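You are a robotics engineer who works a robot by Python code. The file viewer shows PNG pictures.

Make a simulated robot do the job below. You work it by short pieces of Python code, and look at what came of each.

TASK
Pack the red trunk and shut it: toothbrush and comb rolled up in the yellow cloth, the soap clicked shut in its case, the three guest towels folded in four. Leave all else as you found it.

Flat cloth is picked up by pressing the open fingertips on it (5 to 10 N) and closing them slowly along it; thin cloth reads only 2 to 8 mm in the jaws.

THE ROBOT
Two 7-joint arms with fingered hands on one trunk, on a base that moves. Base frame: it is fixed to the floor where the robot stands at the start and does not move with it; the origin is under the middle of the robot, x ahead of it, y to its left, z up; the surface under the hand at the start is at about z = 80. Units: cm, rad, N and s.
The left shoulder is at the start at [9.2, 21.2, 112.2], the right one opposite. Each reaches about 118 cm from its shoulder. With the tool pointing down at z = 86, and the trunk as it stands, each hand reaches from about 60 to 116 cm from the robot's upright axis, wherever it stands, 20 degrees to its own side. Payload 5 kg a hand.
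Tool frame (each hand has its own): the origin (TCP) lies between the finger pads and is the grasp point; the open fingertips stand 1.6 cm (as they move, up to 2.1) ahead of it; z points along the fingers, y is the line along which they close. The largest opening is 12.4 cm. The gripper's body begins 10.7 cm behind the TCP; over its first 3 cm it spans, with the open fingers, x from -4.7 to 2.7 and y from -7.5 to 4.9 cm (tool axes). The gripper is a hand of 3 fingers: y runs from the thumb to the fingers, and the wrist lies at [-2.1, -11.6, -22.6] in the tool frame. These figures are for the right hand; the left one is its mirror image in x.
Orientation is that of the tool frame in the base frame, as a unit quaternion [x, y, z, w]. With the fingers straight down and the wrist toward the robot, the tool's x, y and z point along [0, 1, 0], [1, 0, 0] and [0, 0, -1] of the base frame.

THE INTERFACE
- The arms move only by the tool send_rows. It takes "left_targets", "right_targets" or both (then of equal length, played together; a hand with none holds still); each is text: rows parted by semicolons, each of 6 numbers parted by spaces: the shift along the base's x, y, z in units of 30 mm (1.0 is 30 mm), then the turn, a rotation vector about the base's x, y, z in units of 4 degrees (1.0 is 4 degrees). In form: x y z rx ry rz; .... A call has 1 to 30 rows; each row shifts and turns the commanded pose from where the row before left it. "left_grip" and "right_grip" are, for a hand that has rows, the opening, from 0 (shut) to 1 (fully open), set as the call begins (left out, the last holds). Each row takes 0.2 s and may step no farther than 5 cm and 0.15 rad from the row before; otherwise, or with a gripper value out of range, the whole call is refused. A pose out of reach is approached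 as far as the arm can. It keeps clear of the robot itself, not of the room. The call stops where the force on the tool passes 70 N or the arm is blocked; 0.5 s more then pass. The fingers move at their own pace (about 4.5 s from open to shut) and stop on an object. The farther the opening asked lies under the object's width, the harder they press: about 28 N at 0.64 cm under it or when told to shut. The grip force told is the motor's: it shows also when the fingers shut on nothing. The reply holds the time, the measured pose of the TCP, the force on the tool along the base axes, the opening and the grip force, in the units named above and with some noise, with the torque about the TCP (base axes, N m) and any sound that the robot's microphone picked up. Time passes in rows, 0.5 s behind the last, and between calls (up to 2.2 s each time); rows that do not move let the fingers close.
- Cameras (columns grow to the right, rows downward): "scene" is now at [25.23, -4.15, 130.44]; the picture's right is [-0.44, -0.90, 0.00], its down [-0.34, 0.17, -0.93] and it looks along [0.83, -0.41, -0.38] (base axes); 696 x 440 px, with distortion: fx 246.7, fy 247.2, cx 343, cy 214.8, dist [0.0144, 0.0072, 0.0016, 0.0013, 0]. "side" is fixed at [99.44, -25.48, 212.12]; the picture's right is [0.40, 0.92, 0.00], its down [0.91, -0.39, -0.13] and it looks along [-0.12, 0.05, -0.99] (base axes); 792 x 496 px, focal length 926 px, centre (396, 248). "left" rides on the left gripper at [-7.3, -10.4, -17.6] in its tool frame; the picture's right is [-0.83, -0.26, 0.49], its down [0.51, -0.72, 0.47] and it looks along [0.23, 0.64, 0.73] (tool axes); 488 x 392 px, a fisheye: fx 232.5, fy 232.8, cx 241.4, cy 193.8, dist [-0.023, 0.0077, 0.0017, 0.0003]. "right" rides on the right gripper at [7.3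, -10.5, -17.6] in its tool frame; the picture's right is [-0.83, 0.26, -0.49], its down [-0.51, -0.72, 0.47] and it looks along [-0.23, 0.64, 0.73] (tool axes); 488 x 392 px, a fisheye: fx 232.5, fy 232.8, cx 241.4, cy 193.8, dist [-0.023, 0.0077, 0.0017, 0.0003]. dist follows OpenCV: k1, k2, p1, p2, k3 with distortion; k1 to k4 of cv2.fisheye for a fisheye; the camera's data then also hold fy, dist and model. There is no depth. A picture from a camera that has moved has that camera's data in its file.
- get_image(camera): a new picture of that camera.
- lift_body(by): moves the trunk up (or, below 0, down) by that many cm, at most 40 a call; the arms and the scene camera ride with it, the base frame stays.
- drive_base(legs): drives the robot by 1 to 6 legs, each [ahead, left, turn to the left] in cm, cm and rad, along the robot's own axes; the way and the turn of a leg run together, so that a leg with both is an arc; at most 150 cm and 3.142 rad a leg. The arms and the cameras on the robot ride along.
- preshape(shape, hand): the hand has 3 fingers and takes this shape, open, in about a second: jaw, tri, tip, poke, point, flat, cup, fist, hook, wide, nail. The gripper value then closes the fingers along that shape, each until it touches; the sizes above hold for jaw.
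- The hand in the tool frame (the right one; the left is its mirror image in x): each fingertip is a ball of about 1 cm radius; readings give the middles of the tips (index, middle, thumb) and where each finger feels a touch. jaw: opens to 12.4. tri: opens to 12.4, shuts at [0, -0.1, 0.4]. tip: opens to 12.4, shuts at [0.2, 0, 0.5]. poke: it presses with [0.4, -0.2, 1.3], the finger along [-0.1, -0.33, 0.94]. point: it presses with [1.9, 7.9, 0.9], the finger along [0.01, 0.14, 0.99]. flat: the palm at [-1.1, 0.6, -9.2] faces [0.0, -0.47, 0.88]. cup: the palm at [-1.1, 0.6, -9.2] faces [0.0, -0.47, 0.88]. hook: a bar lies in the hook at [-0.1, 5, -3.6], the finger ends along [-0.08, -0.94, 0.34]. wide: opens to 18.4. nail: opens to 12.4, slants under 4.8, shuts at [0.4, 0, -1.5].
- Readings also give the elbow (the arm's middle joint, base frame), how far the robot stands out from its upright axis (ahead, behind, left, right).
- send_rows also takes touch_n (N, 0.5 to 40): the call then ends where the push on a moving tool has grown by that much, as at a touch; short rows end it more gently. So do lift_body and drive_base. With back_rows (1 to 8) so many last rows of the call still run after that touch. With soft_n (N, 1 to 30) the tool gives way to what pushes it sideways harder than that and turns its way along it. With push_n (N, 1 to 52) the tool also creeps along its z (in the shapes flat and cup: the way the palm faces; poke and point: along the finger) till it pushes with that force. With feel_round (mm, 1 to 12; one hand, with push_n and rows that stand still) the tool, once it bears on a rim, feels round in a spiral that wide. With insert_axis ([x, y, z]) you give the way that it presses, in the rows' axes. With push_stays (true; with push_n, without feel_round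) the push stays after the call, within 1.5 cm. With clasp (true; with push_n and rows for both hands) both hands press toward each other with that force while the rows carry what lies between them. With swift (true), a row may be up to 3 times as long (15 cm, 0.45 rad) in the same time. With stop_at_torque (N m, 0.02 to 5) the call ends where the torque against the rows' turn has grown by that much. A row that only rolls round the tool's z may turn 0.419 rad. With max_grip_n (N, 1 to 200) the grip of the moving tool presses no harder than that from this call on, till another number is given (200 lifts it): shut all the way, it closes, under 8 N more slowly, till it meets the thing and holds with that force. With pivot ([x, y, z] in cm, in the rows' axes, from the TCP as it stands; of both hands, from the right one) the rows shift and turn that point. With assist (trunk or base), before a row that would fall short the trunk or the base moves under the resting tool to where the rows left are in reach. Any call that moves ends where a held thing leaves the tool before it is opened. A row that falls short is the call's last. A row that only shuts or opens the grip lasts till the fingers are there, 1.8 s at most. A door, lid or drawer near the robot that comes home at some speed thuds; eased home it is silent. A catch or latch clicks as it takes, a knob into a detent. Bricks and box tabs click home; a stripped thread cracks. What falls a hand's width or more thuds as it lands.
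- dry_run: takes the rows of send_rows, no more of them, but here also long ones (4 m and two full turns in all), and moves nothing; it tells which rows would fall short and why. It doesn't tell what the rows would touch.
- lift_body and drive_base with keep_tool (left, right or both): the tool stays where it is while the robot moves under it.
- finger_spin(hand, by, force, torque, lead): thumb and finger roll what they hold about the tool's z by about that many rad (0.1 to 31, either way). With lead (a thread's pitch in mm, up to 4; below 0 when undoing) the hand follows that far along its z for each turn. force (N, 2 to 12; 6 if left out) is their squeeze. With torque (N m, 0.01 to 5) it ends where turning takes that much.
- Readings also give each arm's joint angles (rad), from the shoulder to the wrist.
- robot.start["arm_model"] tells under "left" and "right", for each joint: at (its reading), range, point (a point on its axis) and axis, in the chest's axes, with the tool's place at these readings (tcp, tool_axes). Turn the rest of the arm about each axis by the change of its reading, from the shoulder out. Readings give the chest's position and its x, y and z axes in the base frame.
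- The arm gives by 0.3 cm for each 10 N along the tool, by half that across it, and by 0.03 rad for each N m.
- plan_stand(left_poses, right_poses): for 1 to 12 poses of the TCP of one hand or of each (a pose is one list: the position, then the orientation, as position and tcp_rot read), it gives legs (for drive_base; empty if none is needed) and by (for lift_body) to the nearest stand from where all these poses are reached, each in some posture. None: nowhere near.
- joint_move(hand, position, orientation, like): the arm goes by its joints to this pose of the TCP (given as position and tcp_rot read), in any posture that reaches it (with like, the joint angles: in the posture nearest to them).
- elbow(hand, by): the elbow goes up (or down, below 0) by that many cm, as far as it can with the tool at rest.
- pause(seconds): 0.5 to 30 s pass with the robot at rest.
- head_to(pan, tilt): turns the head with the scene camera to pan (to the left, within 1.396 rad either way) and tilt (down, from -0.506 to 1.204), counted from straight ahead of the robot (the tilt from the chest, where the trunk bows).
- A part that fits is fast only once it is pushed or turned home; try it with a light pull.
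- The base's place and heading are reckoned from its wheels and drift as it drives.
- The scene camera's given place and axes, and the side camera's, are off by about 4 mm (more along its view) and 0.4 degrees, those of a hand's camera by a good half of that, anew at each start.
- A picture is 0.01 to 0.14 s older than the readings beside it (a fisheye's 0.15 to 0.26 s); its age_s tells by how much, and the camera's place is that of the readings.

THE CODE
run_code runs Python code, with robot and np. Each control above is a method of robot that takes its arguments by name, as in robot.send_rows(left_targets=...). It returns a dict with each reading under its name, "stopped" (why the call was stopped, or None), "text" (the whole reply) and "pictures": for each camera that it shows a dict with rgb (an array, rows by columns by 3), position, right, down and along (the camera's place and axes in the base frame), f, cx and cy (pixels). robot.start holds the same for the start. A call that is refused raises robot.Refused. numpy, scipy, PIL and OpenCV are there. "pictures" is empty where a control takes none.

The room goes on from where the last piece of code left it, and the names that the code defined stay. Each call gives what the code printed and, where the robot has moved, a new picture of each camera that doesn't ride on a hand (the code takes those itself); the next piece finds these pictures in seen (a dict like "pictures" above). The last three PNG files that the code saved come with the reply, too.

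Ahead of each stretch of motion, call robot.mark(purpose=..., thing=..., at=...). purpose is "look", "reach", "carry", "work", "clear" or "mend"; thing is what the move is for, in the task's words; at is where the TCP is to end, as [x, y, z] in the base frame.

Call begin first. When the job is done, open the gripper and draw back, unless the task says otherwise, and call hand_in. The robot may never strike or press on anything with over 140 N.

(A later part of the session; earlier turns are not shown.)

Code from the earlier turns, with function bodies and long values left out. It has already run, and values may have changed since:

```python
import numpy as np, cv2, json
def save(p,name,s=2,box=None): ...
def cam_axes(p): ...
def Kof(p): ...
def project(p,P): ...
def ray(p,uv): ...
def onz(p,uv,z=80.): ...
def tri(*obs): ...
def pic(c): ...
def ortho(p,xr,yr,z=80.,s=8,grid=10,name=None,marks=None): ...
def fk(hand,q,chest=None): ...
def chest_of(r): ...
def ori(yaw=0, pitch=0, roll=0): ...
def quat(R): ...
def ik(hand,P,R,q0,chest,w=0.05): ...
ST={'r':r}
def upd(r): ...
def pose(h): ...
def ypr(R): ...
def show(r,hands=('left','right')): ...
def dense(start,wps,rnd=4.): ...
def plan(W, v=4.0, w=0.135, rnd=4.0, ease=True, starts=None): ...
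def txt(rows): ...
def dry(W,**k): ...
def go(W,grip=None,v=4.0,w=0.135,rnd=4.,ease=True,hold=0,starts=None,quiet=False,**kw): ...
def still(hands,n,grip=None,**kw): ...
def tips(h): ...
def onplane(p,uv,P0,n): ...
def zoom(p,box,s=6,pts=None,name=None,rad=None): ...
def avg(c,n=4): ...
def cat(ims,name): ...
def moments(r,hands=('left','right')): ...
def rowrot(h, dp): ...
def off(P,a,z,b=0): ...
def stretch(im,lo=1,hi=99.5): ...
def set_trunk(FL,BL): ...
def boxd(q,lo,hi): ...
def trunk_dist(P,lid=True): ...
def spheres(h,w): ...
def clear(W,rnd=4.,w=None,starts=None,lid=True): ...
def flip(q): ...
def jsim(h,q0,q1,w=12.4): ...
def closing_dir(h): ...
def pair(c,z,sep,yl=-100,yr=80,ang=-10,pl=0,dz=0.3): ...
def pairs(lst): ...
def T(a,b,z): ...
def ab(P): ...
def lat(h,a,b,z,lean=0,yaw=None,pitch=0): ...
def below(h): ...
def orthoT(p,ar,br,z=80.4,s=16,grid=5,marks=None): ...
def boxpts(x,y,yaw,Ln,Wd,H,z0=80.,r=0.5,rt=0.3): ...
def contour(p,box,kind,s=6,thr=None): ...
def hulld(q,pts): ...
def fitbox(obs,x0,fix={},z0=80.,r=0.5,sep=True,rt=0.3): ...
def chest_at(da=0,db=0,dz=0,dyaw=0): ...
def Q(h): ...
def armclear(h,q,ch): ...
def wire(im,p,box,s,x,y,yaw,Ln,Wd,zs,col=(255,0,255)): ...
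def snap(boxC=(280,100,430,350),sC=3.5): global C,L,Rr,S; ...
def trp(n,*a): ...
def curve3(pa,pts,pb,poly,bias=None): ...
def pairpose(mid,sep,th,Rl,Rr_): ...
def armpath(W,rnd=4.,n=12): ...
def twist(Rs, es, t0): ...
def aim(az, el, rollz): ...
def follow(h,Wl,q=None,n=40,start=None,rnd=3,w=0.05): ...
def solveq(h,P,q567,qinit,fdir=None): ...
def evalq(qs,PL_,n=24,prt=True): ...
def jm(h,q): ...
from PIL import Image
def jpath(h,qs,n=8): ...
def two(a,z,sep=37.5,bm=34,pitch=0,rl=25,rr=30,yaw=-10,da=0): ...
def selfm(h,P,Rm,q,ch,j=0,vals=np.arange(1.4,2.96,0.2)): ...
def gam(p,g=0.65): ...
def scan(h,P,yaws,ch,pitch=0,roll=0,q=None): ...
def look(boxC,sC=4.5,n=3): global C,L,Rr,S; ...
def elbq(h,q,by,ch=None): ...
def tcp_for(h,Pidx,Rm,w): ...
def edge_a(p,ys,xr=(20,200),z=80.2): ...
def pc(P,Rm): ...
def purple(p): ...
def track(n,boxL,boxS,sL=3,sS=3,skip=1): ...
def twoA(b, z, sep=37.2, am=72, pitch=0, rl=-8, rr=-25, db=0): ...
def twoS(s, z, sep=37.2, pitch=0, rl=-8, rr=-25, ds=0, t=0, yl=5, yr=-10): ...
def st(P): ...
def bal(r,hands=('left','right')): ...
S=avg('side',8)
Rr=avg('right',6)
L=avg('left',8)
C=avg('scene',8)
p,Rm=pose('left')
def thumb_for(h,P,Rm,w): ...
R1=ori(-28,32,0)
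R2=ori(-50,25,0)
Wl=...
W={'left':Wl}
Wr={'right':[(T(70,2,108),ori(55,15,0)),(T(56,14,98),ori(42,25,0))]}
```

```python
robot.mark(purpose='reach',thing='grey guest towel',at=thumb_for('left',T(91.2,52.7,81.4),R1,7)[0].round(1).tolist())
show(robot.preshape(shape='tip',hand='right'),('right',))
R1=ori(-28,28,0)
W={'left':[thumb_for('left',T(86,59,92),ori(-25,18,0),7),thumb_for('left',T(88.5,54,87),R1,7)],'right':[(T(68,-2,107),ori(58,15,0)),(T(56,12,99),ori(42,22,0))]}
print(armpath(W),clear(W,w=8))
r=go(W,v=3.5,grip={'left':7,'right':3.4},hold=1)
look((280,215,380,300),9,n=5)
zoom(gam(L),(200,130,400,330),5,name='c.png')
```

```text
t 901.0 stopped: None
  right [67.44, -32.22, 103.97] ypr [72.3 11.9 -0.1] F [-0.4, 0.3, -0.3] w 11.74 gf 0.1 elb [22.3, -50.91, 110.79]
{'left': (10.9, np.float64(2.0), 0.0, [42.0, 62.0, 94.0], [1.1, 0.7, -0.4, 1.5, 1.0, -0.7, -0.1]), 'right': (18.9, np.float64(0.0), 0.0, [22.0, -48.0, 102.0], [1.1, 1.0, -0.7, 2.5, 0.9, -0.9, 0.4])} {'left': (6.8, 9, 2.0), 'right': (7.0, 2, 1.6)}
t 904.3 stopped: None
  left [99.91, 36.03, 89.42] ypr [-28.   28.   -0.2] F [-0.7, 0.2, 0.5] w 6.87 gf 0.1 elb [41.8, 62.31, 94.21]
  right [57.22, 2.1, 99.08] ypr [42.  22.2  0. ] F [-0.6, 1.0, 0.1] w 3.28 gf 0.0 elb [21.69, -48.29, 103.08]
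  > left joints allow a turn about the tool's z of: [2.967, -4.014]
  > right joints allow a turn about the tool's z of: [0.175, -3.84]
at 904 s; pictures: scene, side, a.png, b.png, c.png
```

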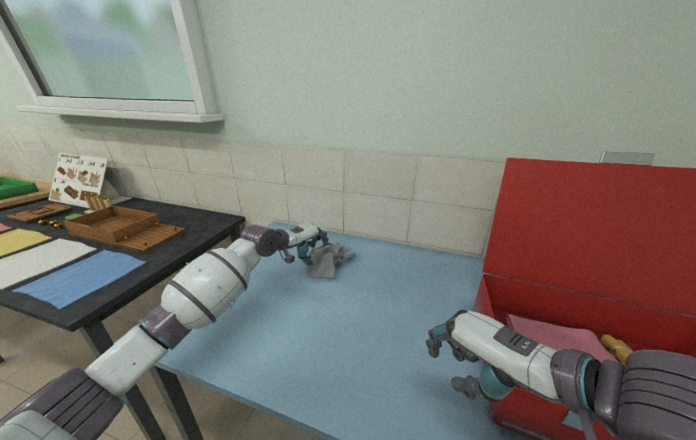

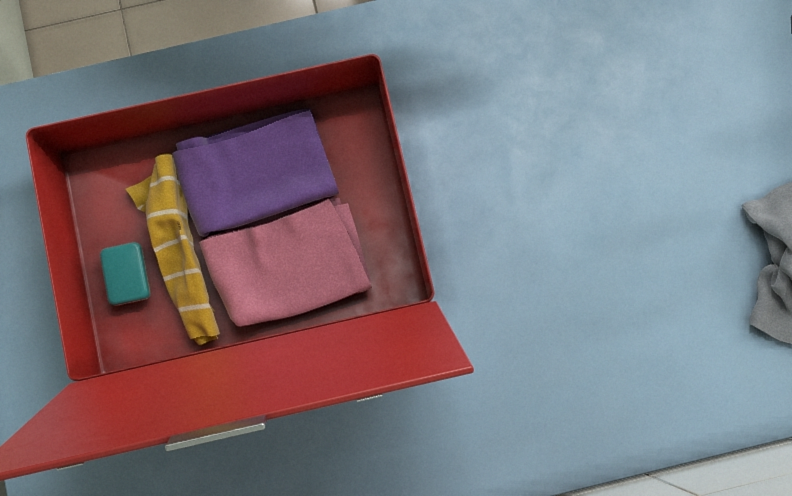

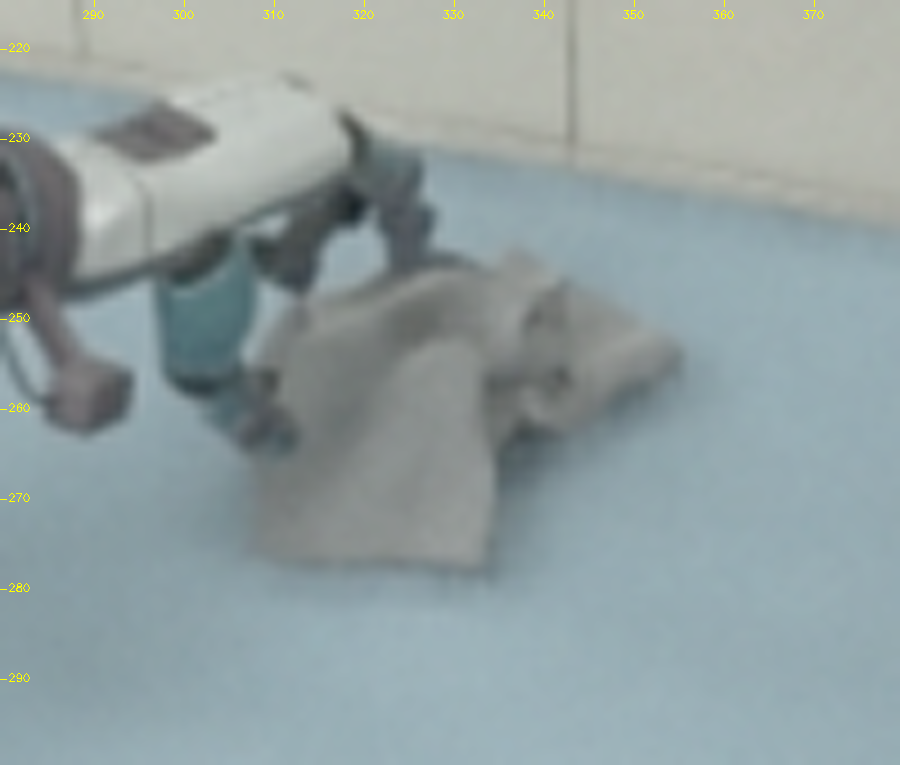

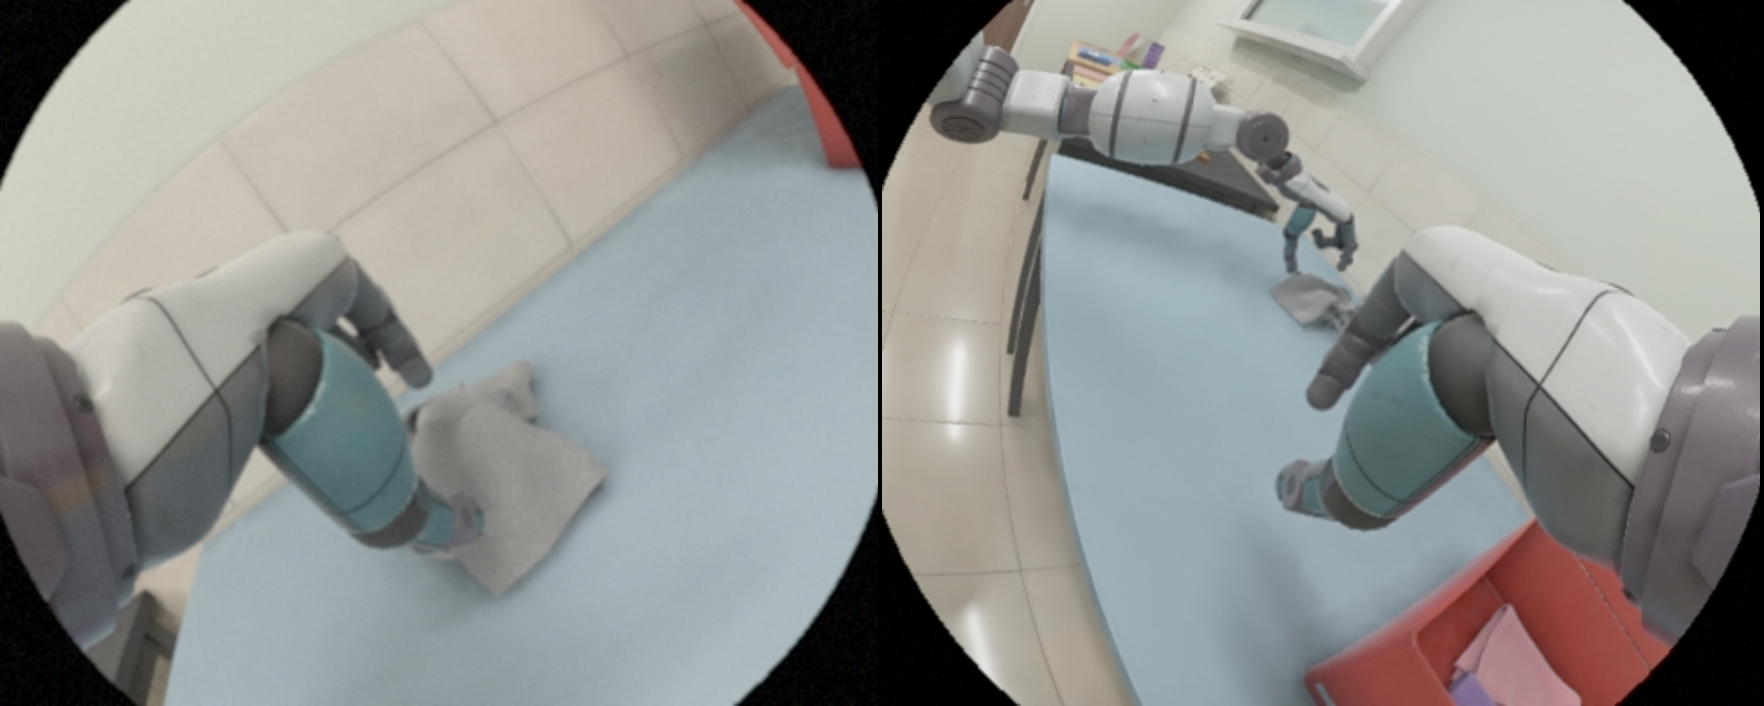

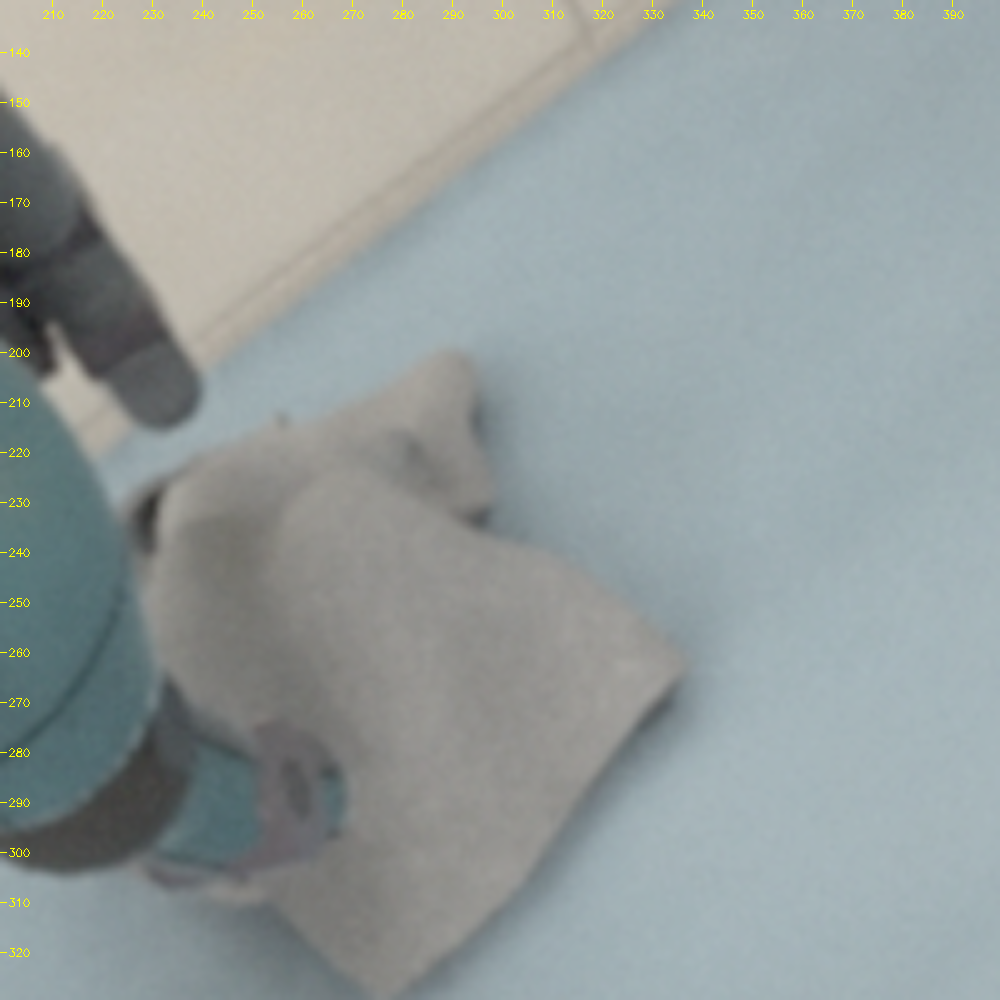

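```python
print(ab(onz(L,(277,330),80.7).ravel()))
W={'left':[thumb_for('left',T(90.8,53.0,85.3),R1,7),thumb_for('left',T(90.6,52.9,82.3),R1,7)]}
r=go(W,v=1.2,rnd=1)
r=still(('left',),7,push_n=5)
print([ (ab(t),t[2].round(1)) for t in tips('left')])
look((280,215,380,300),9,n=5)
zoom(gam(L),(190,170,350,330),6,name='c.png')
```

```text
[88.1 55.6]
t 906.2 stopped: None
  left [101.74, 34.64, 84.66] ypr [-27.6  28.4   0.2] F [-0.9, 0.1, 0.6] w 6.87 gf 0.1 elb [42.49, 59.79, 92.71]
  > left joints allow a turn about the tool's z of: [2.793, -3.84]
t 907.9 stopped: None
  left [102.22, 34.34, 83.82] ypr [-27.7  28.3   0.2] F [-0.9, -0.5, 1.5] w 6.87 gf 0.0 elb [42.81, 59.29, 92.49]
  > left_mean force: [-0.71, -0.03, 0.58]
  > right_mean force: [-0.69, 1.01, 0.02]
  > left joints allow a turn about the tool's z of: [2.793, -3.84]
[(array([98.6, 50.3]), np.float64(85.5)), (array([92.1, 53.7]), np.float64(88.6)), (array([91. , 52.7]), np.float64(81.3))]
at 908 s; pictures: scene, side, a.png, b.png, c.png
```

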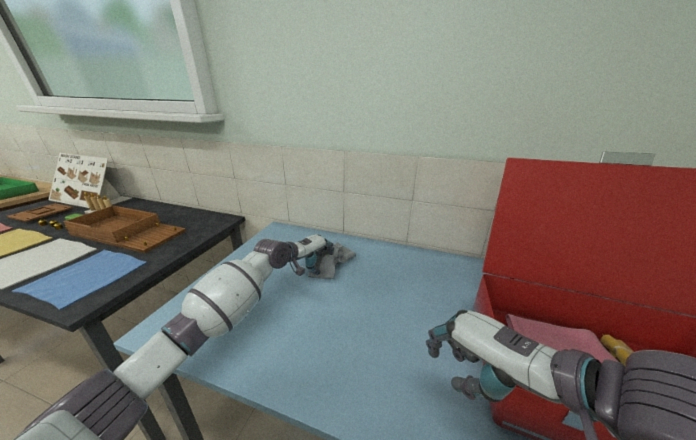

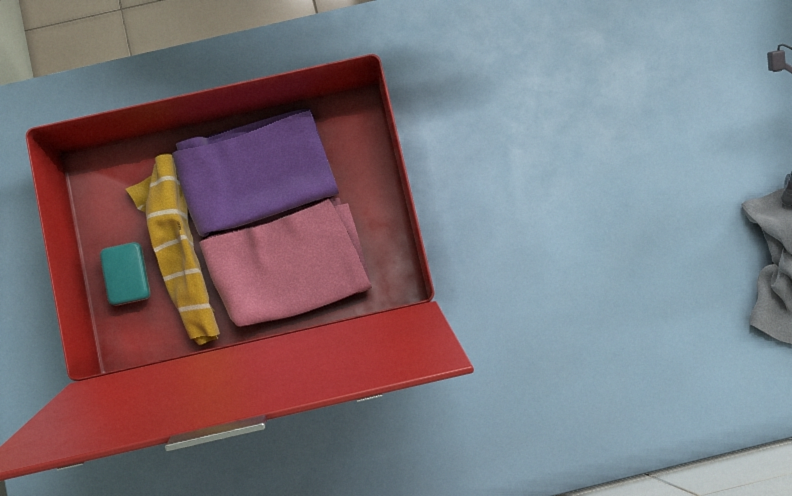

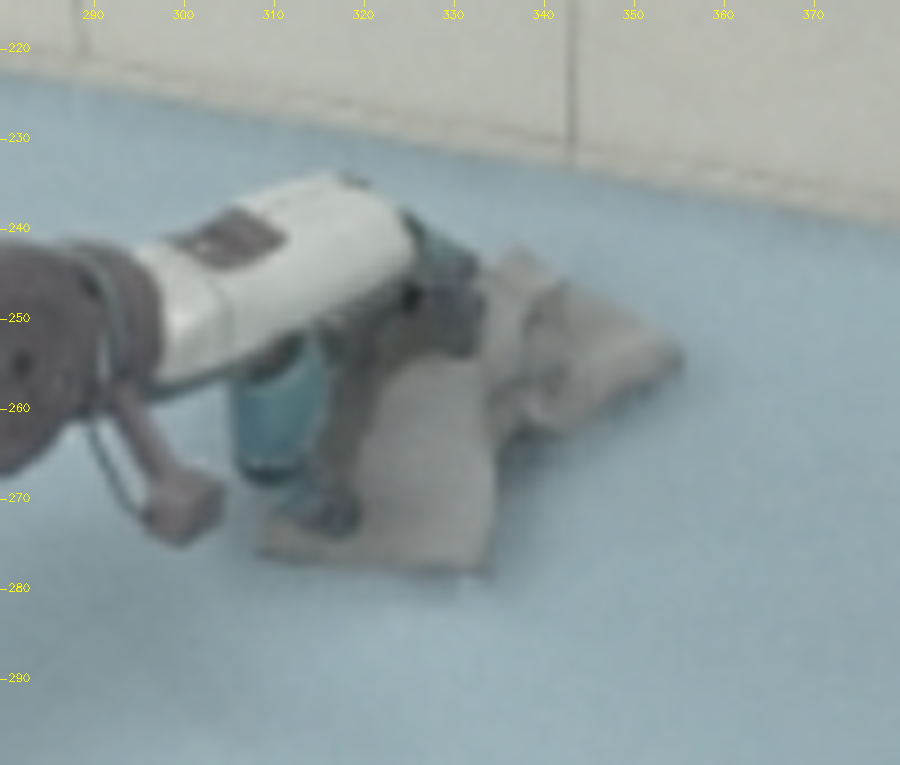

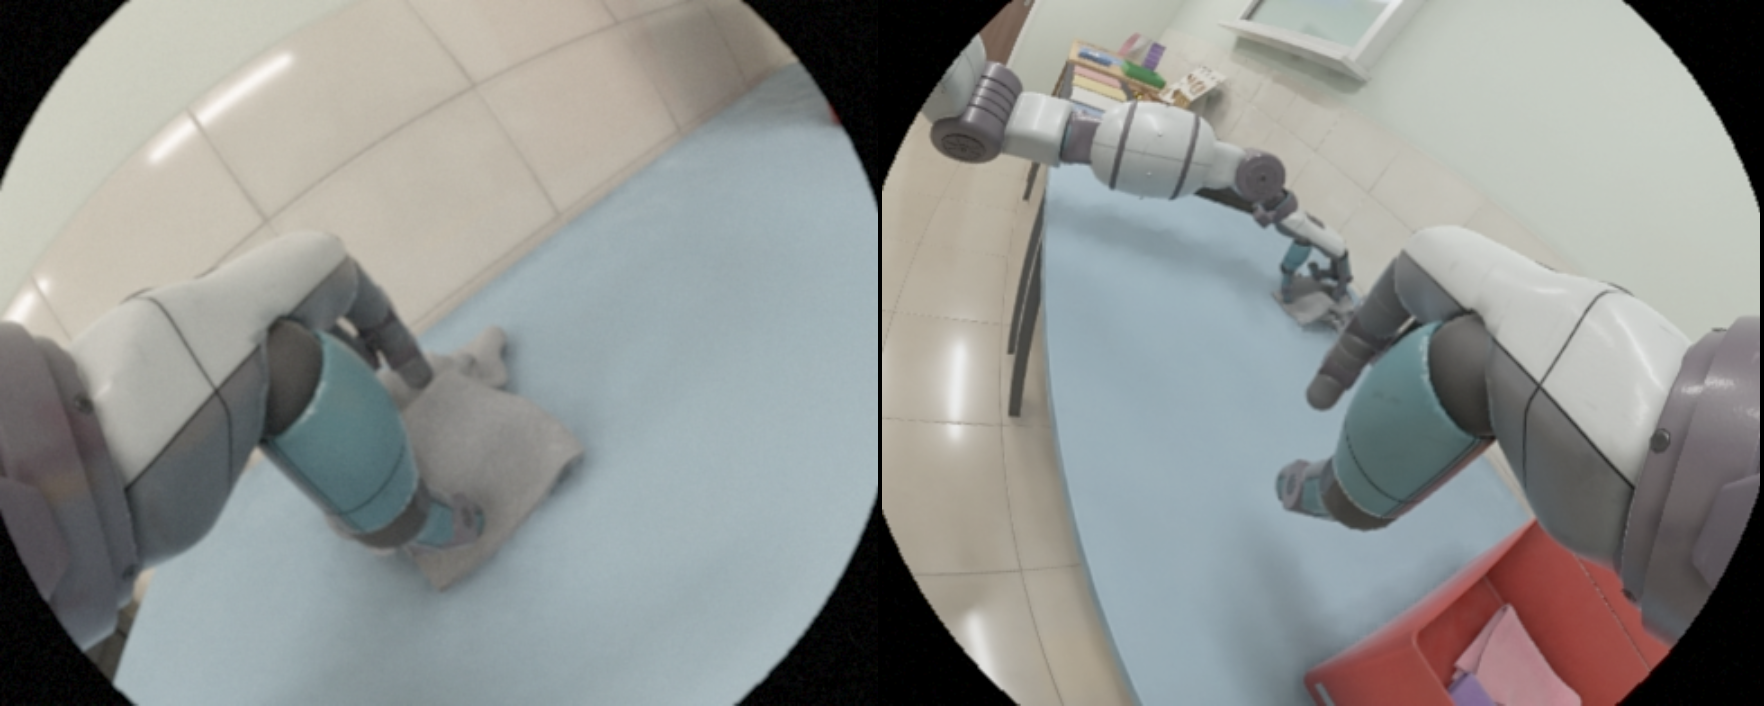

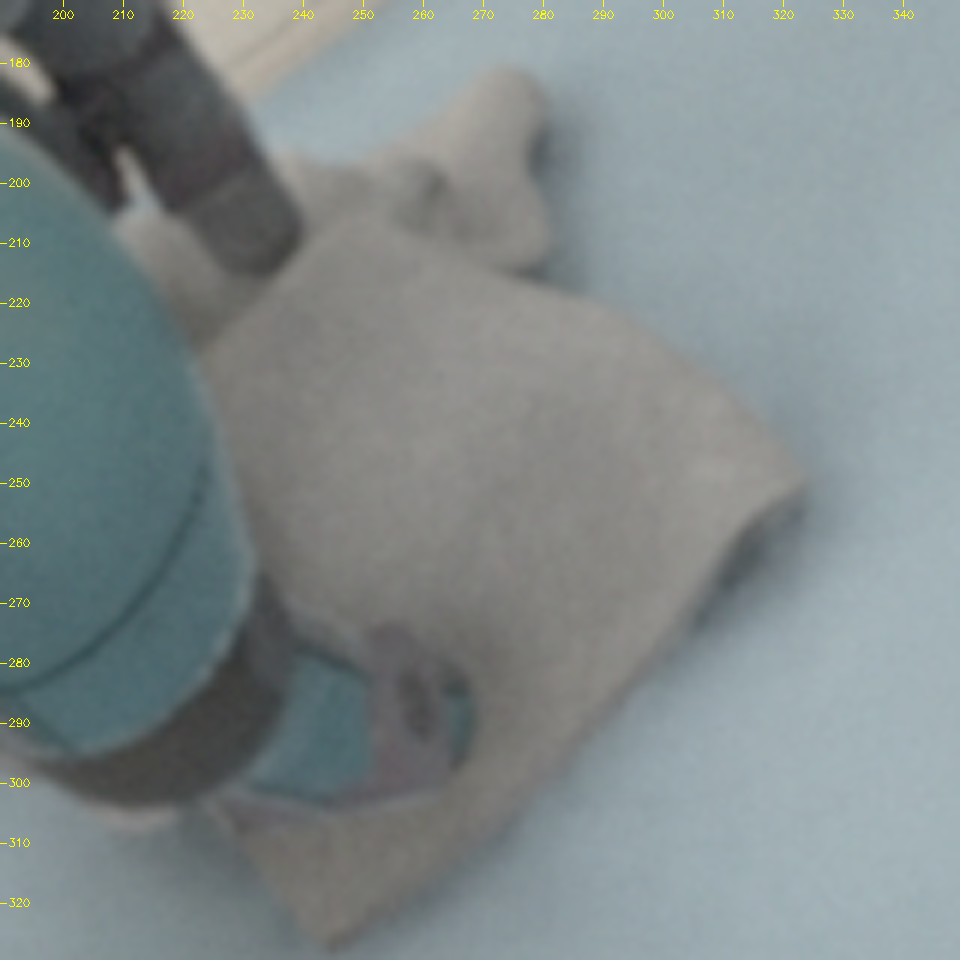

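```python
robot.mark(purpose='carry',thing='grey guest towel',at=thumb_for('left',T(49,28,81.3),R2,7)[0].round(1).tolist())
r=still(('left',),3,push_n=5)
zt=tips('left')[2][2]; print(zt)
W={'left':[thumb_for('left',T(78,49.5,zt),R1,7),thumb_for('left',T(63,42,zt),ori(-38,27,0),7)]}
print(armpath(W))
r=go(W,v=1.7,push_n=5)
print([ (ab(t),t[2].round(1)) for t in tips('left')])
look((250,250,400,380),7,n=4)
Image.fromarray(np.c_['1',orthoT(gam(L),(52,92),(25,60),z=80.6,s=20),orthoT(gam(C),(52,92),(25,60),z=80.6,s=20)]).save('c.png')
```

```text
t 909.1 stopped: None
  left [102.3, 34.3, 83.66] ypr [-27.8  28.2   0.2] F [-0.9, 0.3, 2.8] w 6.76 gf 0.0 elb [42.92, 59.2, 92.5]
  > left_mean force: [-1.09, 0.12, 3.06]
  > right_mean force: [-0.7, 1.02, 0.01]
  > left joints allow a turn about the tool's z of: [2.793, -3.84]
81.25538752359165
{'left': (7.3, np.float64(0.5), 0.0, [23.0, 70.0, 90.0], [0.5, 0.8, -0.3, 2.2, 0.7, -0.7, 0.1])}
t 913.6 stopped: None
  left [72.94, 28.01, 83.38] ypr [-38.4  26.    0.5] F [3.8, 2.1, 20.3] w 7.71 gf 0.0 elb [24.39, 69.6, 90.59]
  > left joints allow a turn about the tool's z of: [3.665, -2.618]
[(array([70.6, 38.2]), np.float64(84.9)), (array([65.1, 42.7]), np.float64(88.3)), (array([63.2, 42.2]), np.float64(81.1))]
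at 914 s; pictures: scene, side, a.png, b.png, c.png
```

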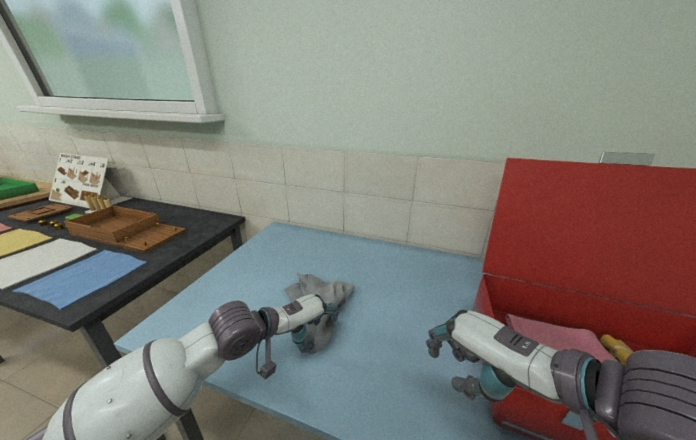

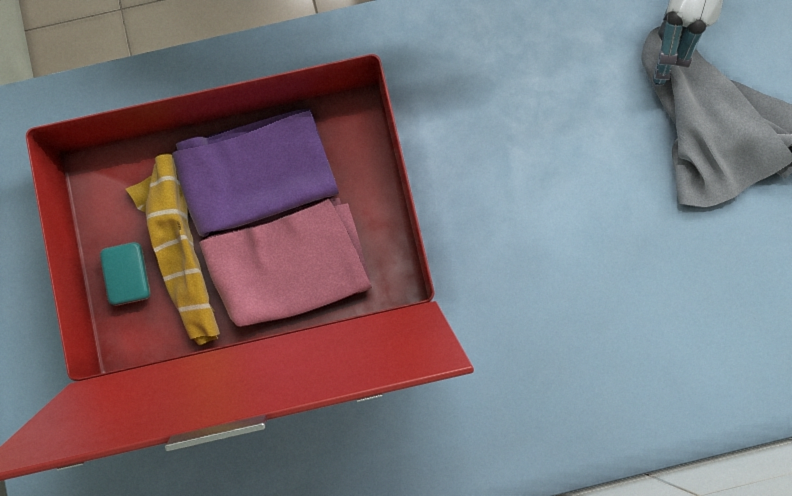

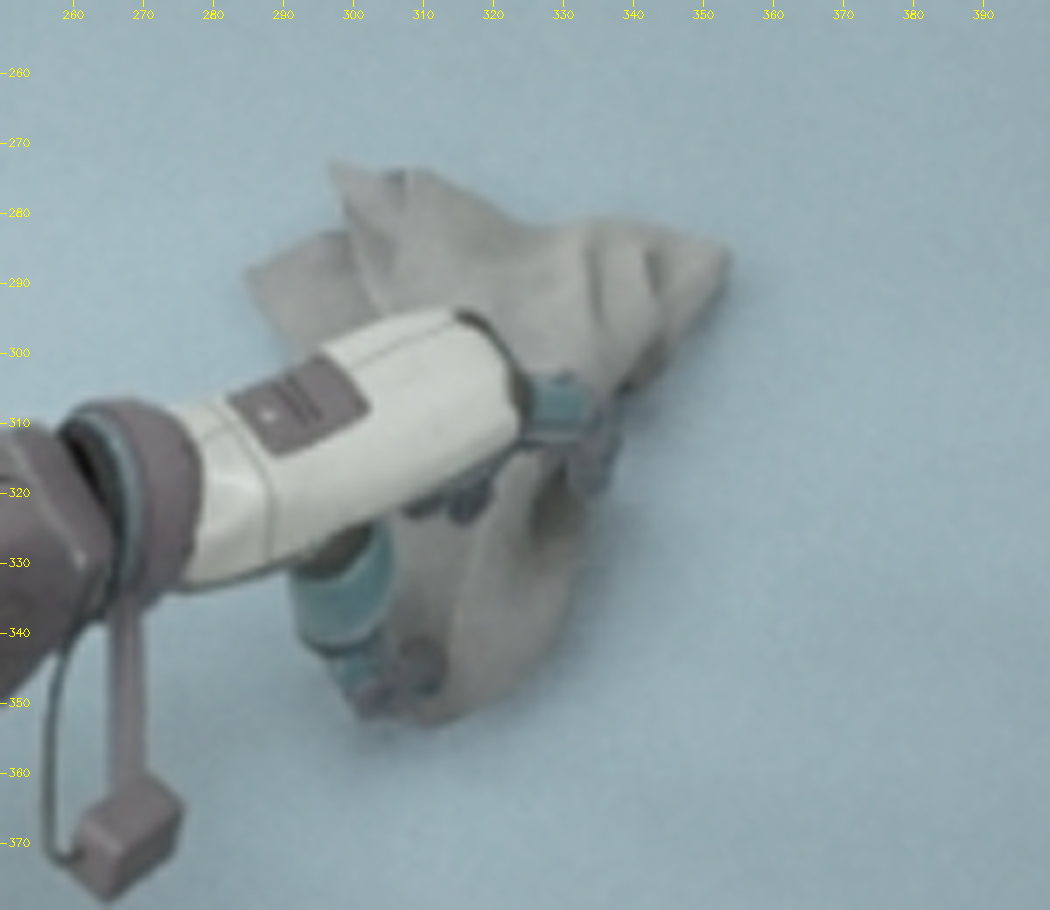

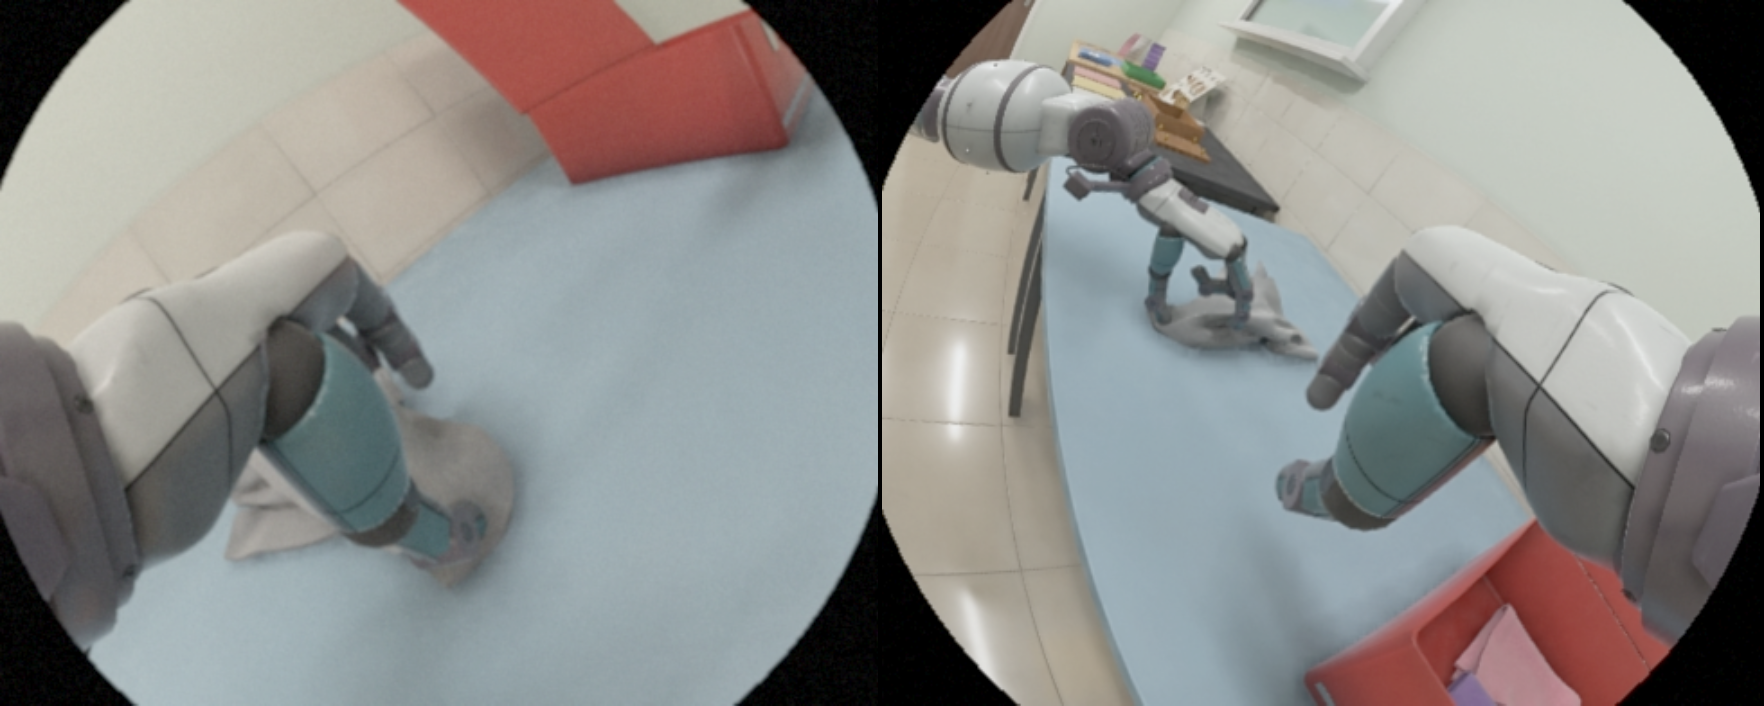

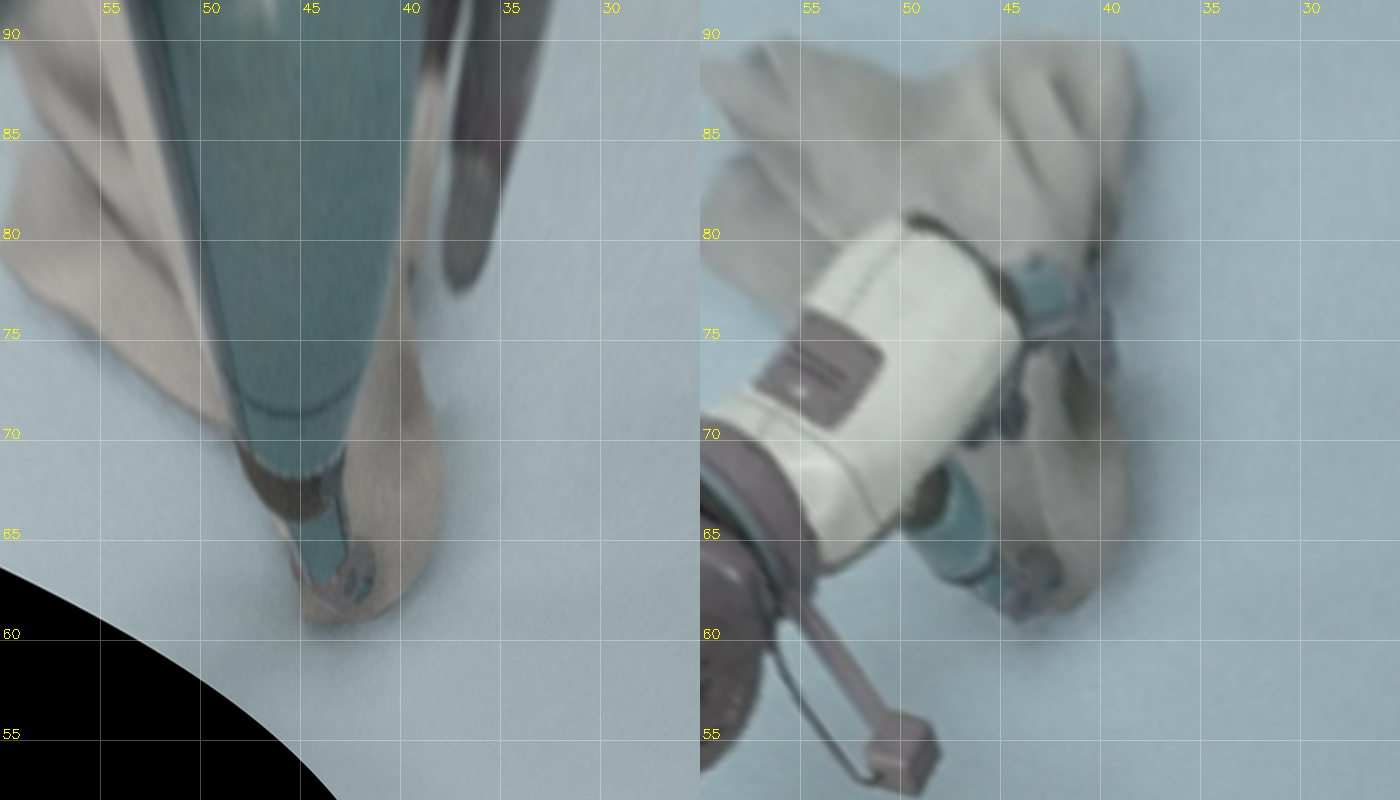

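```python
Rr=avg('right',8); L=avg('left',8); S=avg('side',5)
cat([zoom(gam(Rr),(135,130,255,215),8),zoom(gam(L),(205,225,305,335),6.2)],'a.png')
zoom(gam(S),(620,0,792,230),4.5,name='b.png')
trp('corner',(L,(250,326)),(C,(302,352)))
print(ST['r']['left_fingertips'])
```

```text
corner [62.3 44.9] 78.9 [0.23 0.23]
[[-0.05, 4.43, 0.46], [1.28, -0.38, -5.68], [-0.12, -4.83, 0.18]]
at 914 s; pictures: a.png, b.png
```

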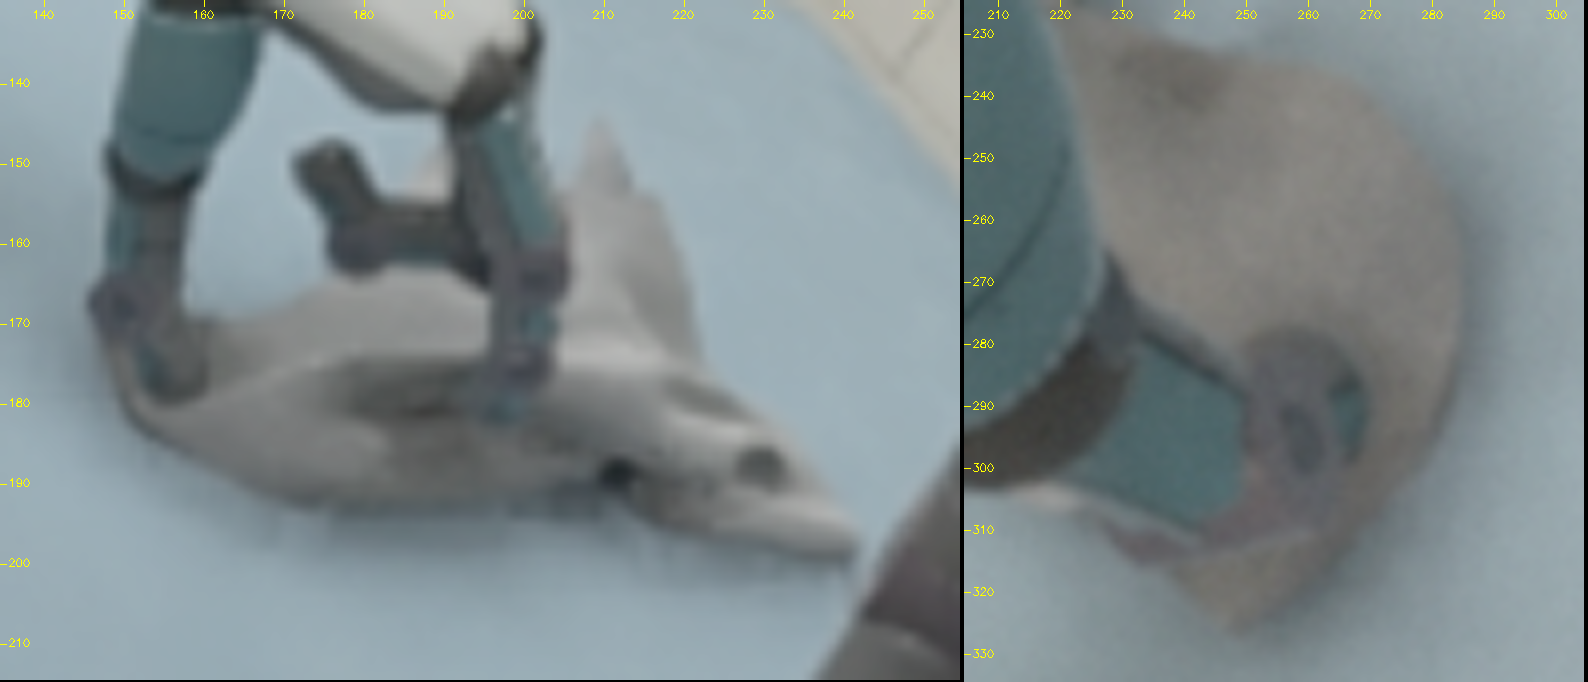

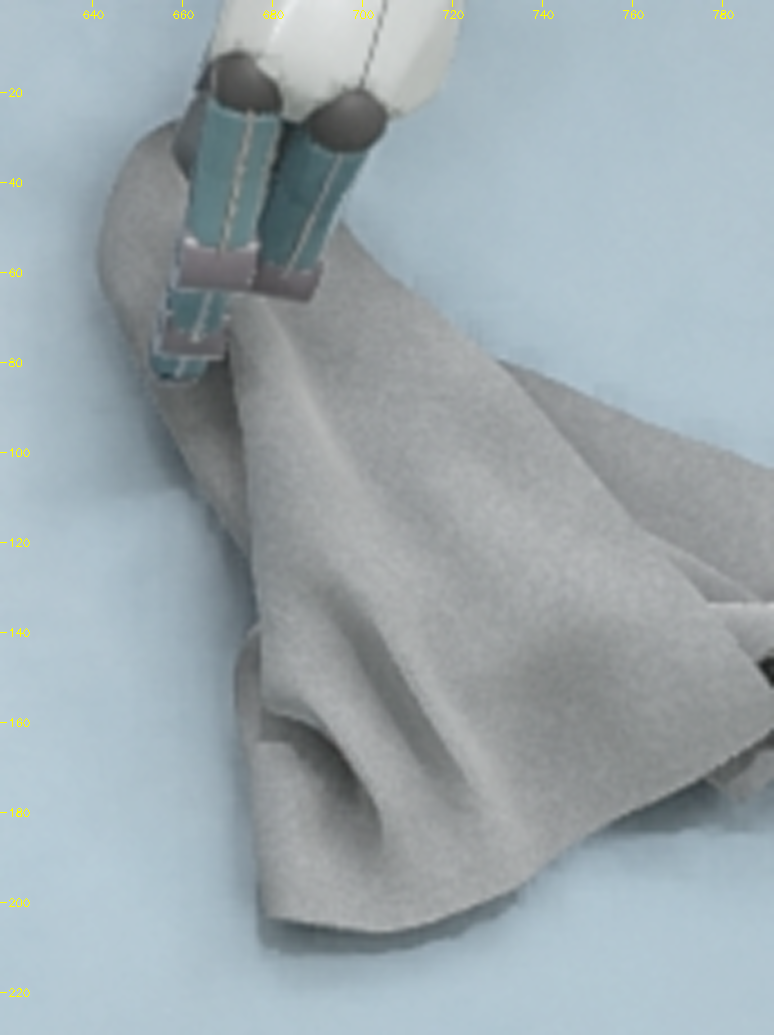

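```python
Wl=[thumb_for('left',T(56,37.5,81.3),ori(-10,21,0),7.2),thumb_for('left',T(48.8,32,81.3),ori(18,16,0),7.2)]
W={'left':Wl}; dry(W,v=1.2); print(armpath(W),clear(W,w=7)); print(follow('left',Wl,n=4).round(1))
for yw in (10,20,35):
    Rg=ori(yw,50,0); Wr=[pc(T(44,26,86),ori(yw+8,35,0)),pc(T(43,29.5,80.5),Rg),pc(T(46.8,31.5,81),Rg)]
    dry({'right':Wr}); print(armpath({'right':Wr})); print(follow('right',Wr,n=3).round(1))
print(edge_a(Rr,range(120,330,40)))
```

```text
15 rows: every row is in reach
left fingertips at the last pose, as now bent (base frame): [[61.8, 25.5, 82.7], [55.3, 24.8, 87.2], [53.4, 22.7, 80.5]]
{'left': (10.9, np.float64(0.0), 0.0, [12.0, 42.0, 75.0], [0.3, 0.2, -0.4, 2.5, -0.6, -1.6, 0.7])} {'left': (1.2, 9, 0.0)}
[[ 0.   0.6  0.8 -0.3  2.1  0.8 -0.7  0.1  0.  24.3 69.6 90.7]
 [ 0.7  0.4  0.6 -0.2  2.3  0.3 -1.1  0.4  0.  18.7 60.9 82.4]
 [ 1.3  0.4  0.4 -0.3  2.4 -0.2 -1.4  0.5  0.  14.7 51.2 77.5]
 [ 2.   0.3  0.2 -0.4  2.5 -0.6 -1.6  0.7  0.  11.4 41.9 75.3]]
11 rows: right hand would fall short: row 2, 3, 4, 5, 6, 7, 8, 9 (row 2: joint 4 at its end (1 is at the shoulder); short by 2.3 cm and 0.052 rad; another posture of the arm reaches the last pose; with assist the robot looks for a place from which the rows are in reach)
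right fingertips at the last pose, as now bent (base frame): [[53.4, 23.3, 82.9], [47.0, 20.8, 84.5], [49.9, 22.6, 78.8]]
{'right': (4.8, np.float64(3.0), 0.0, [47.0, -21.0, 99.0], [1.6, 0.3, -2.2, 2.2, -0.7, -1.9, 1.8])}
[[  0.    1.2   1.   -0.8   2.5   0.9  -0.9   0.4   0.   21.5 -48.3 103.2]
 [  1.5   0.4   0.5  -1.1   2.4  -0.9  -1.    0.9   0.    4.5 -24.9  78.6]
 [  3.    0.4   0.4  -1.1   2.2  -1.1  -0.9   1.1   0.    5.4 -20.8  77. ]]
11 rows: right hand would fall short: row 2, 3, 4, 5, 6, 7, 8, 9 (row 2: joint 4 at its end (1 is at the shoulder); short by 1.8 cm and 0.035 rad; another posture of the arm reaches the last pose; with assist the robot looks for a place from which the rows are in reach)
right fingertips at the last pose, as now bent (base frame): [[53.3, 23.6, 82.9], [47.5, 20.0, 84.5], [50.0, 22.3, 78.8]]
{'right': (8.5, np.float64(2.2), 0.0, [53.0, -17.0, 109.0], [1.8, 0.1, -2.5, 2.3, -0.6, -1.9, 2.1])}
[[  0.    1.2   1.   -0.8   2.5   0.9  -0.9   0.4   0.   21.5 -48.3 103.2]
 [  1.5   0.3   0.5  -0.9   2.4  -0.6  -0.7   0.7   0.   -0.5 -24.4  79.1]
 [  3.    0.2   0.3  -0.8   2.3  -0.9  -0.5   0.8   0.   -3.5 -16.5  77.3]]
11 rows: right hand would fall short: row 3, 4, 5, 6, 7 (row 3: joint 4 at its end (1 is at the shoulder); short by 3.8 cm and 0.035 rad; another posture of the arm reaches the last pose; with assist the robot looks for a place from which the rows are in reach)
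right fingertips at the last pose, as now bent (base frame): [[53.1, 24.0, 82.9], [48.4, 19.0, 84.5], [50.2, 21.9, 78.8]]
{'right': (9.9, np.float64(2.5), 0.0, [51.0, -25.0, 111.0], [1.9, 0.3, -2.5, 2.3, -0.8, -1.5, 2.1])}
[[  0.    1.2   1.   -0.8   2.5   0.9  -0.9   0.4   0.   21.5 -48.3 103.2]
 [  1.5   0.3   0.5  -0.8   2.4  -0.   -0.6   0.3   0.    1.2 -28.2  80.5]
 [  3.    0.3   0.4  -0.7   2.3  -0.2  -0.3   0.3   0.   -1.1 -21.   77.9]]
[[45.2 64.7]
 [65.7 51.8]
 [47.  34.7]
 [47.  26. ]
 [47.  18.9]
 [47.1 12.8]]
at 914 s; pictures: scene, side
```

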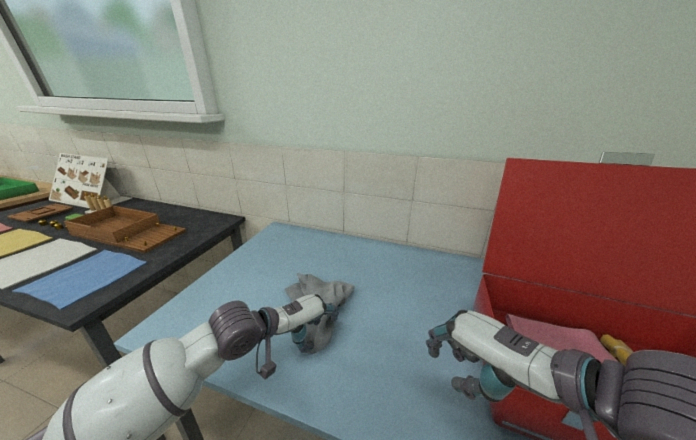

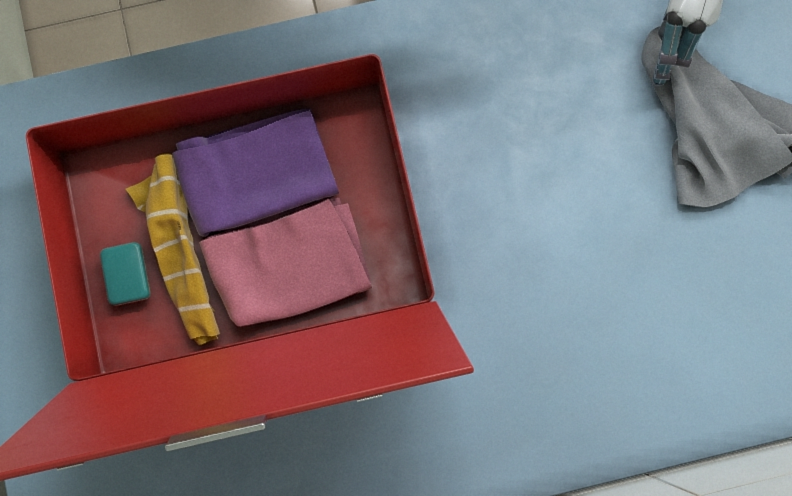

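```python
Wl=[thumb_for('left',T(56,41.5,81.35),ori(-6,21,0),7.2),thumb_for('left',T(48.9,39,81.4),ori(22,16,0),7.2)]
W={'left':Wl}; d=dry(W,v=1.2,w=0.07); print(armpath(W),clear(W,w=7)); print(follow('left',Wl,n=4).round(1))
if 'every row' in d['text']:
    robot.mark(purpose='carry',thing='grey guest towel',at=Wl[-1][0].round(1).tolist())
    try:
        r=go(W,v=1.2,w=0.07,push_n=5,insert_axis=[0,0,-1])
    except robot.Refused as e:
        print('refused',e); r=go(W,v=1.2,w=0.07,push_n=4)
    print([ (ab(t),t[2].round(1)) for t in tips('left')])
    look((220,310,380,440),6.5,n=4)
    cat([zoom(gam(Rr),(90,130,250,260),6),zoom(gam(L),(195,215,315,345),6)],'c.png')
```

```text
17 rows: every row is in reach
left fingertips at the last pose, as now bent (base frame): [[63.0, 33.0, 82.8], [56.5, 31.8, 87.3], [54.7, 29.5, 80.6]]
{'left': (10.9, np.float64(0.0), 0.0, [12.0, 48.0, 76.0], [0.3, 0.3, -0.3, 2.5, -0.5, -1.6, 0.7])} {'left': (1.2, 9, 0.0)}
[[ 0.   0.6  0.8 -0.3  2.1  0.8 -0.7  0.1  0.  24.3 69.6 90.7]
 [ 0.7  0.4  0.6 -0.1  2.3  0.3 -1.1  0.4  0.  17.7 61.7 82.8]
 [ 1.3  0.3  0.4 -0.2  2.4 -0.1 -1.4  0.6  0.  13.7 53.4 78.3]
 [ 2.   0.3  0.3 -0.3  2.5 -0.5 -1.6  0.7  0.1 11.9 47.5 76.4]]
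t 917.5 stopped: None
  left [58.9, 31.32, 82.87] ypr [22.4 16.7 -0.9] F [0.7, 0.2, 5.8] w 6.76 gf 0.0 elb [9.7, 44.01, 75.69]
  > left joints allow a turn about the tool's z of: [0.175, -1.571]
[(array([56.3, 43.4]), np.float64(83.7)), (array([50.2, 41.2]), np.float64(88.1)), (array([49.2, 38.6]), np.float64(81.3))]
at 918 s; pictures: scene, side, a.png, b.png, c.png
```

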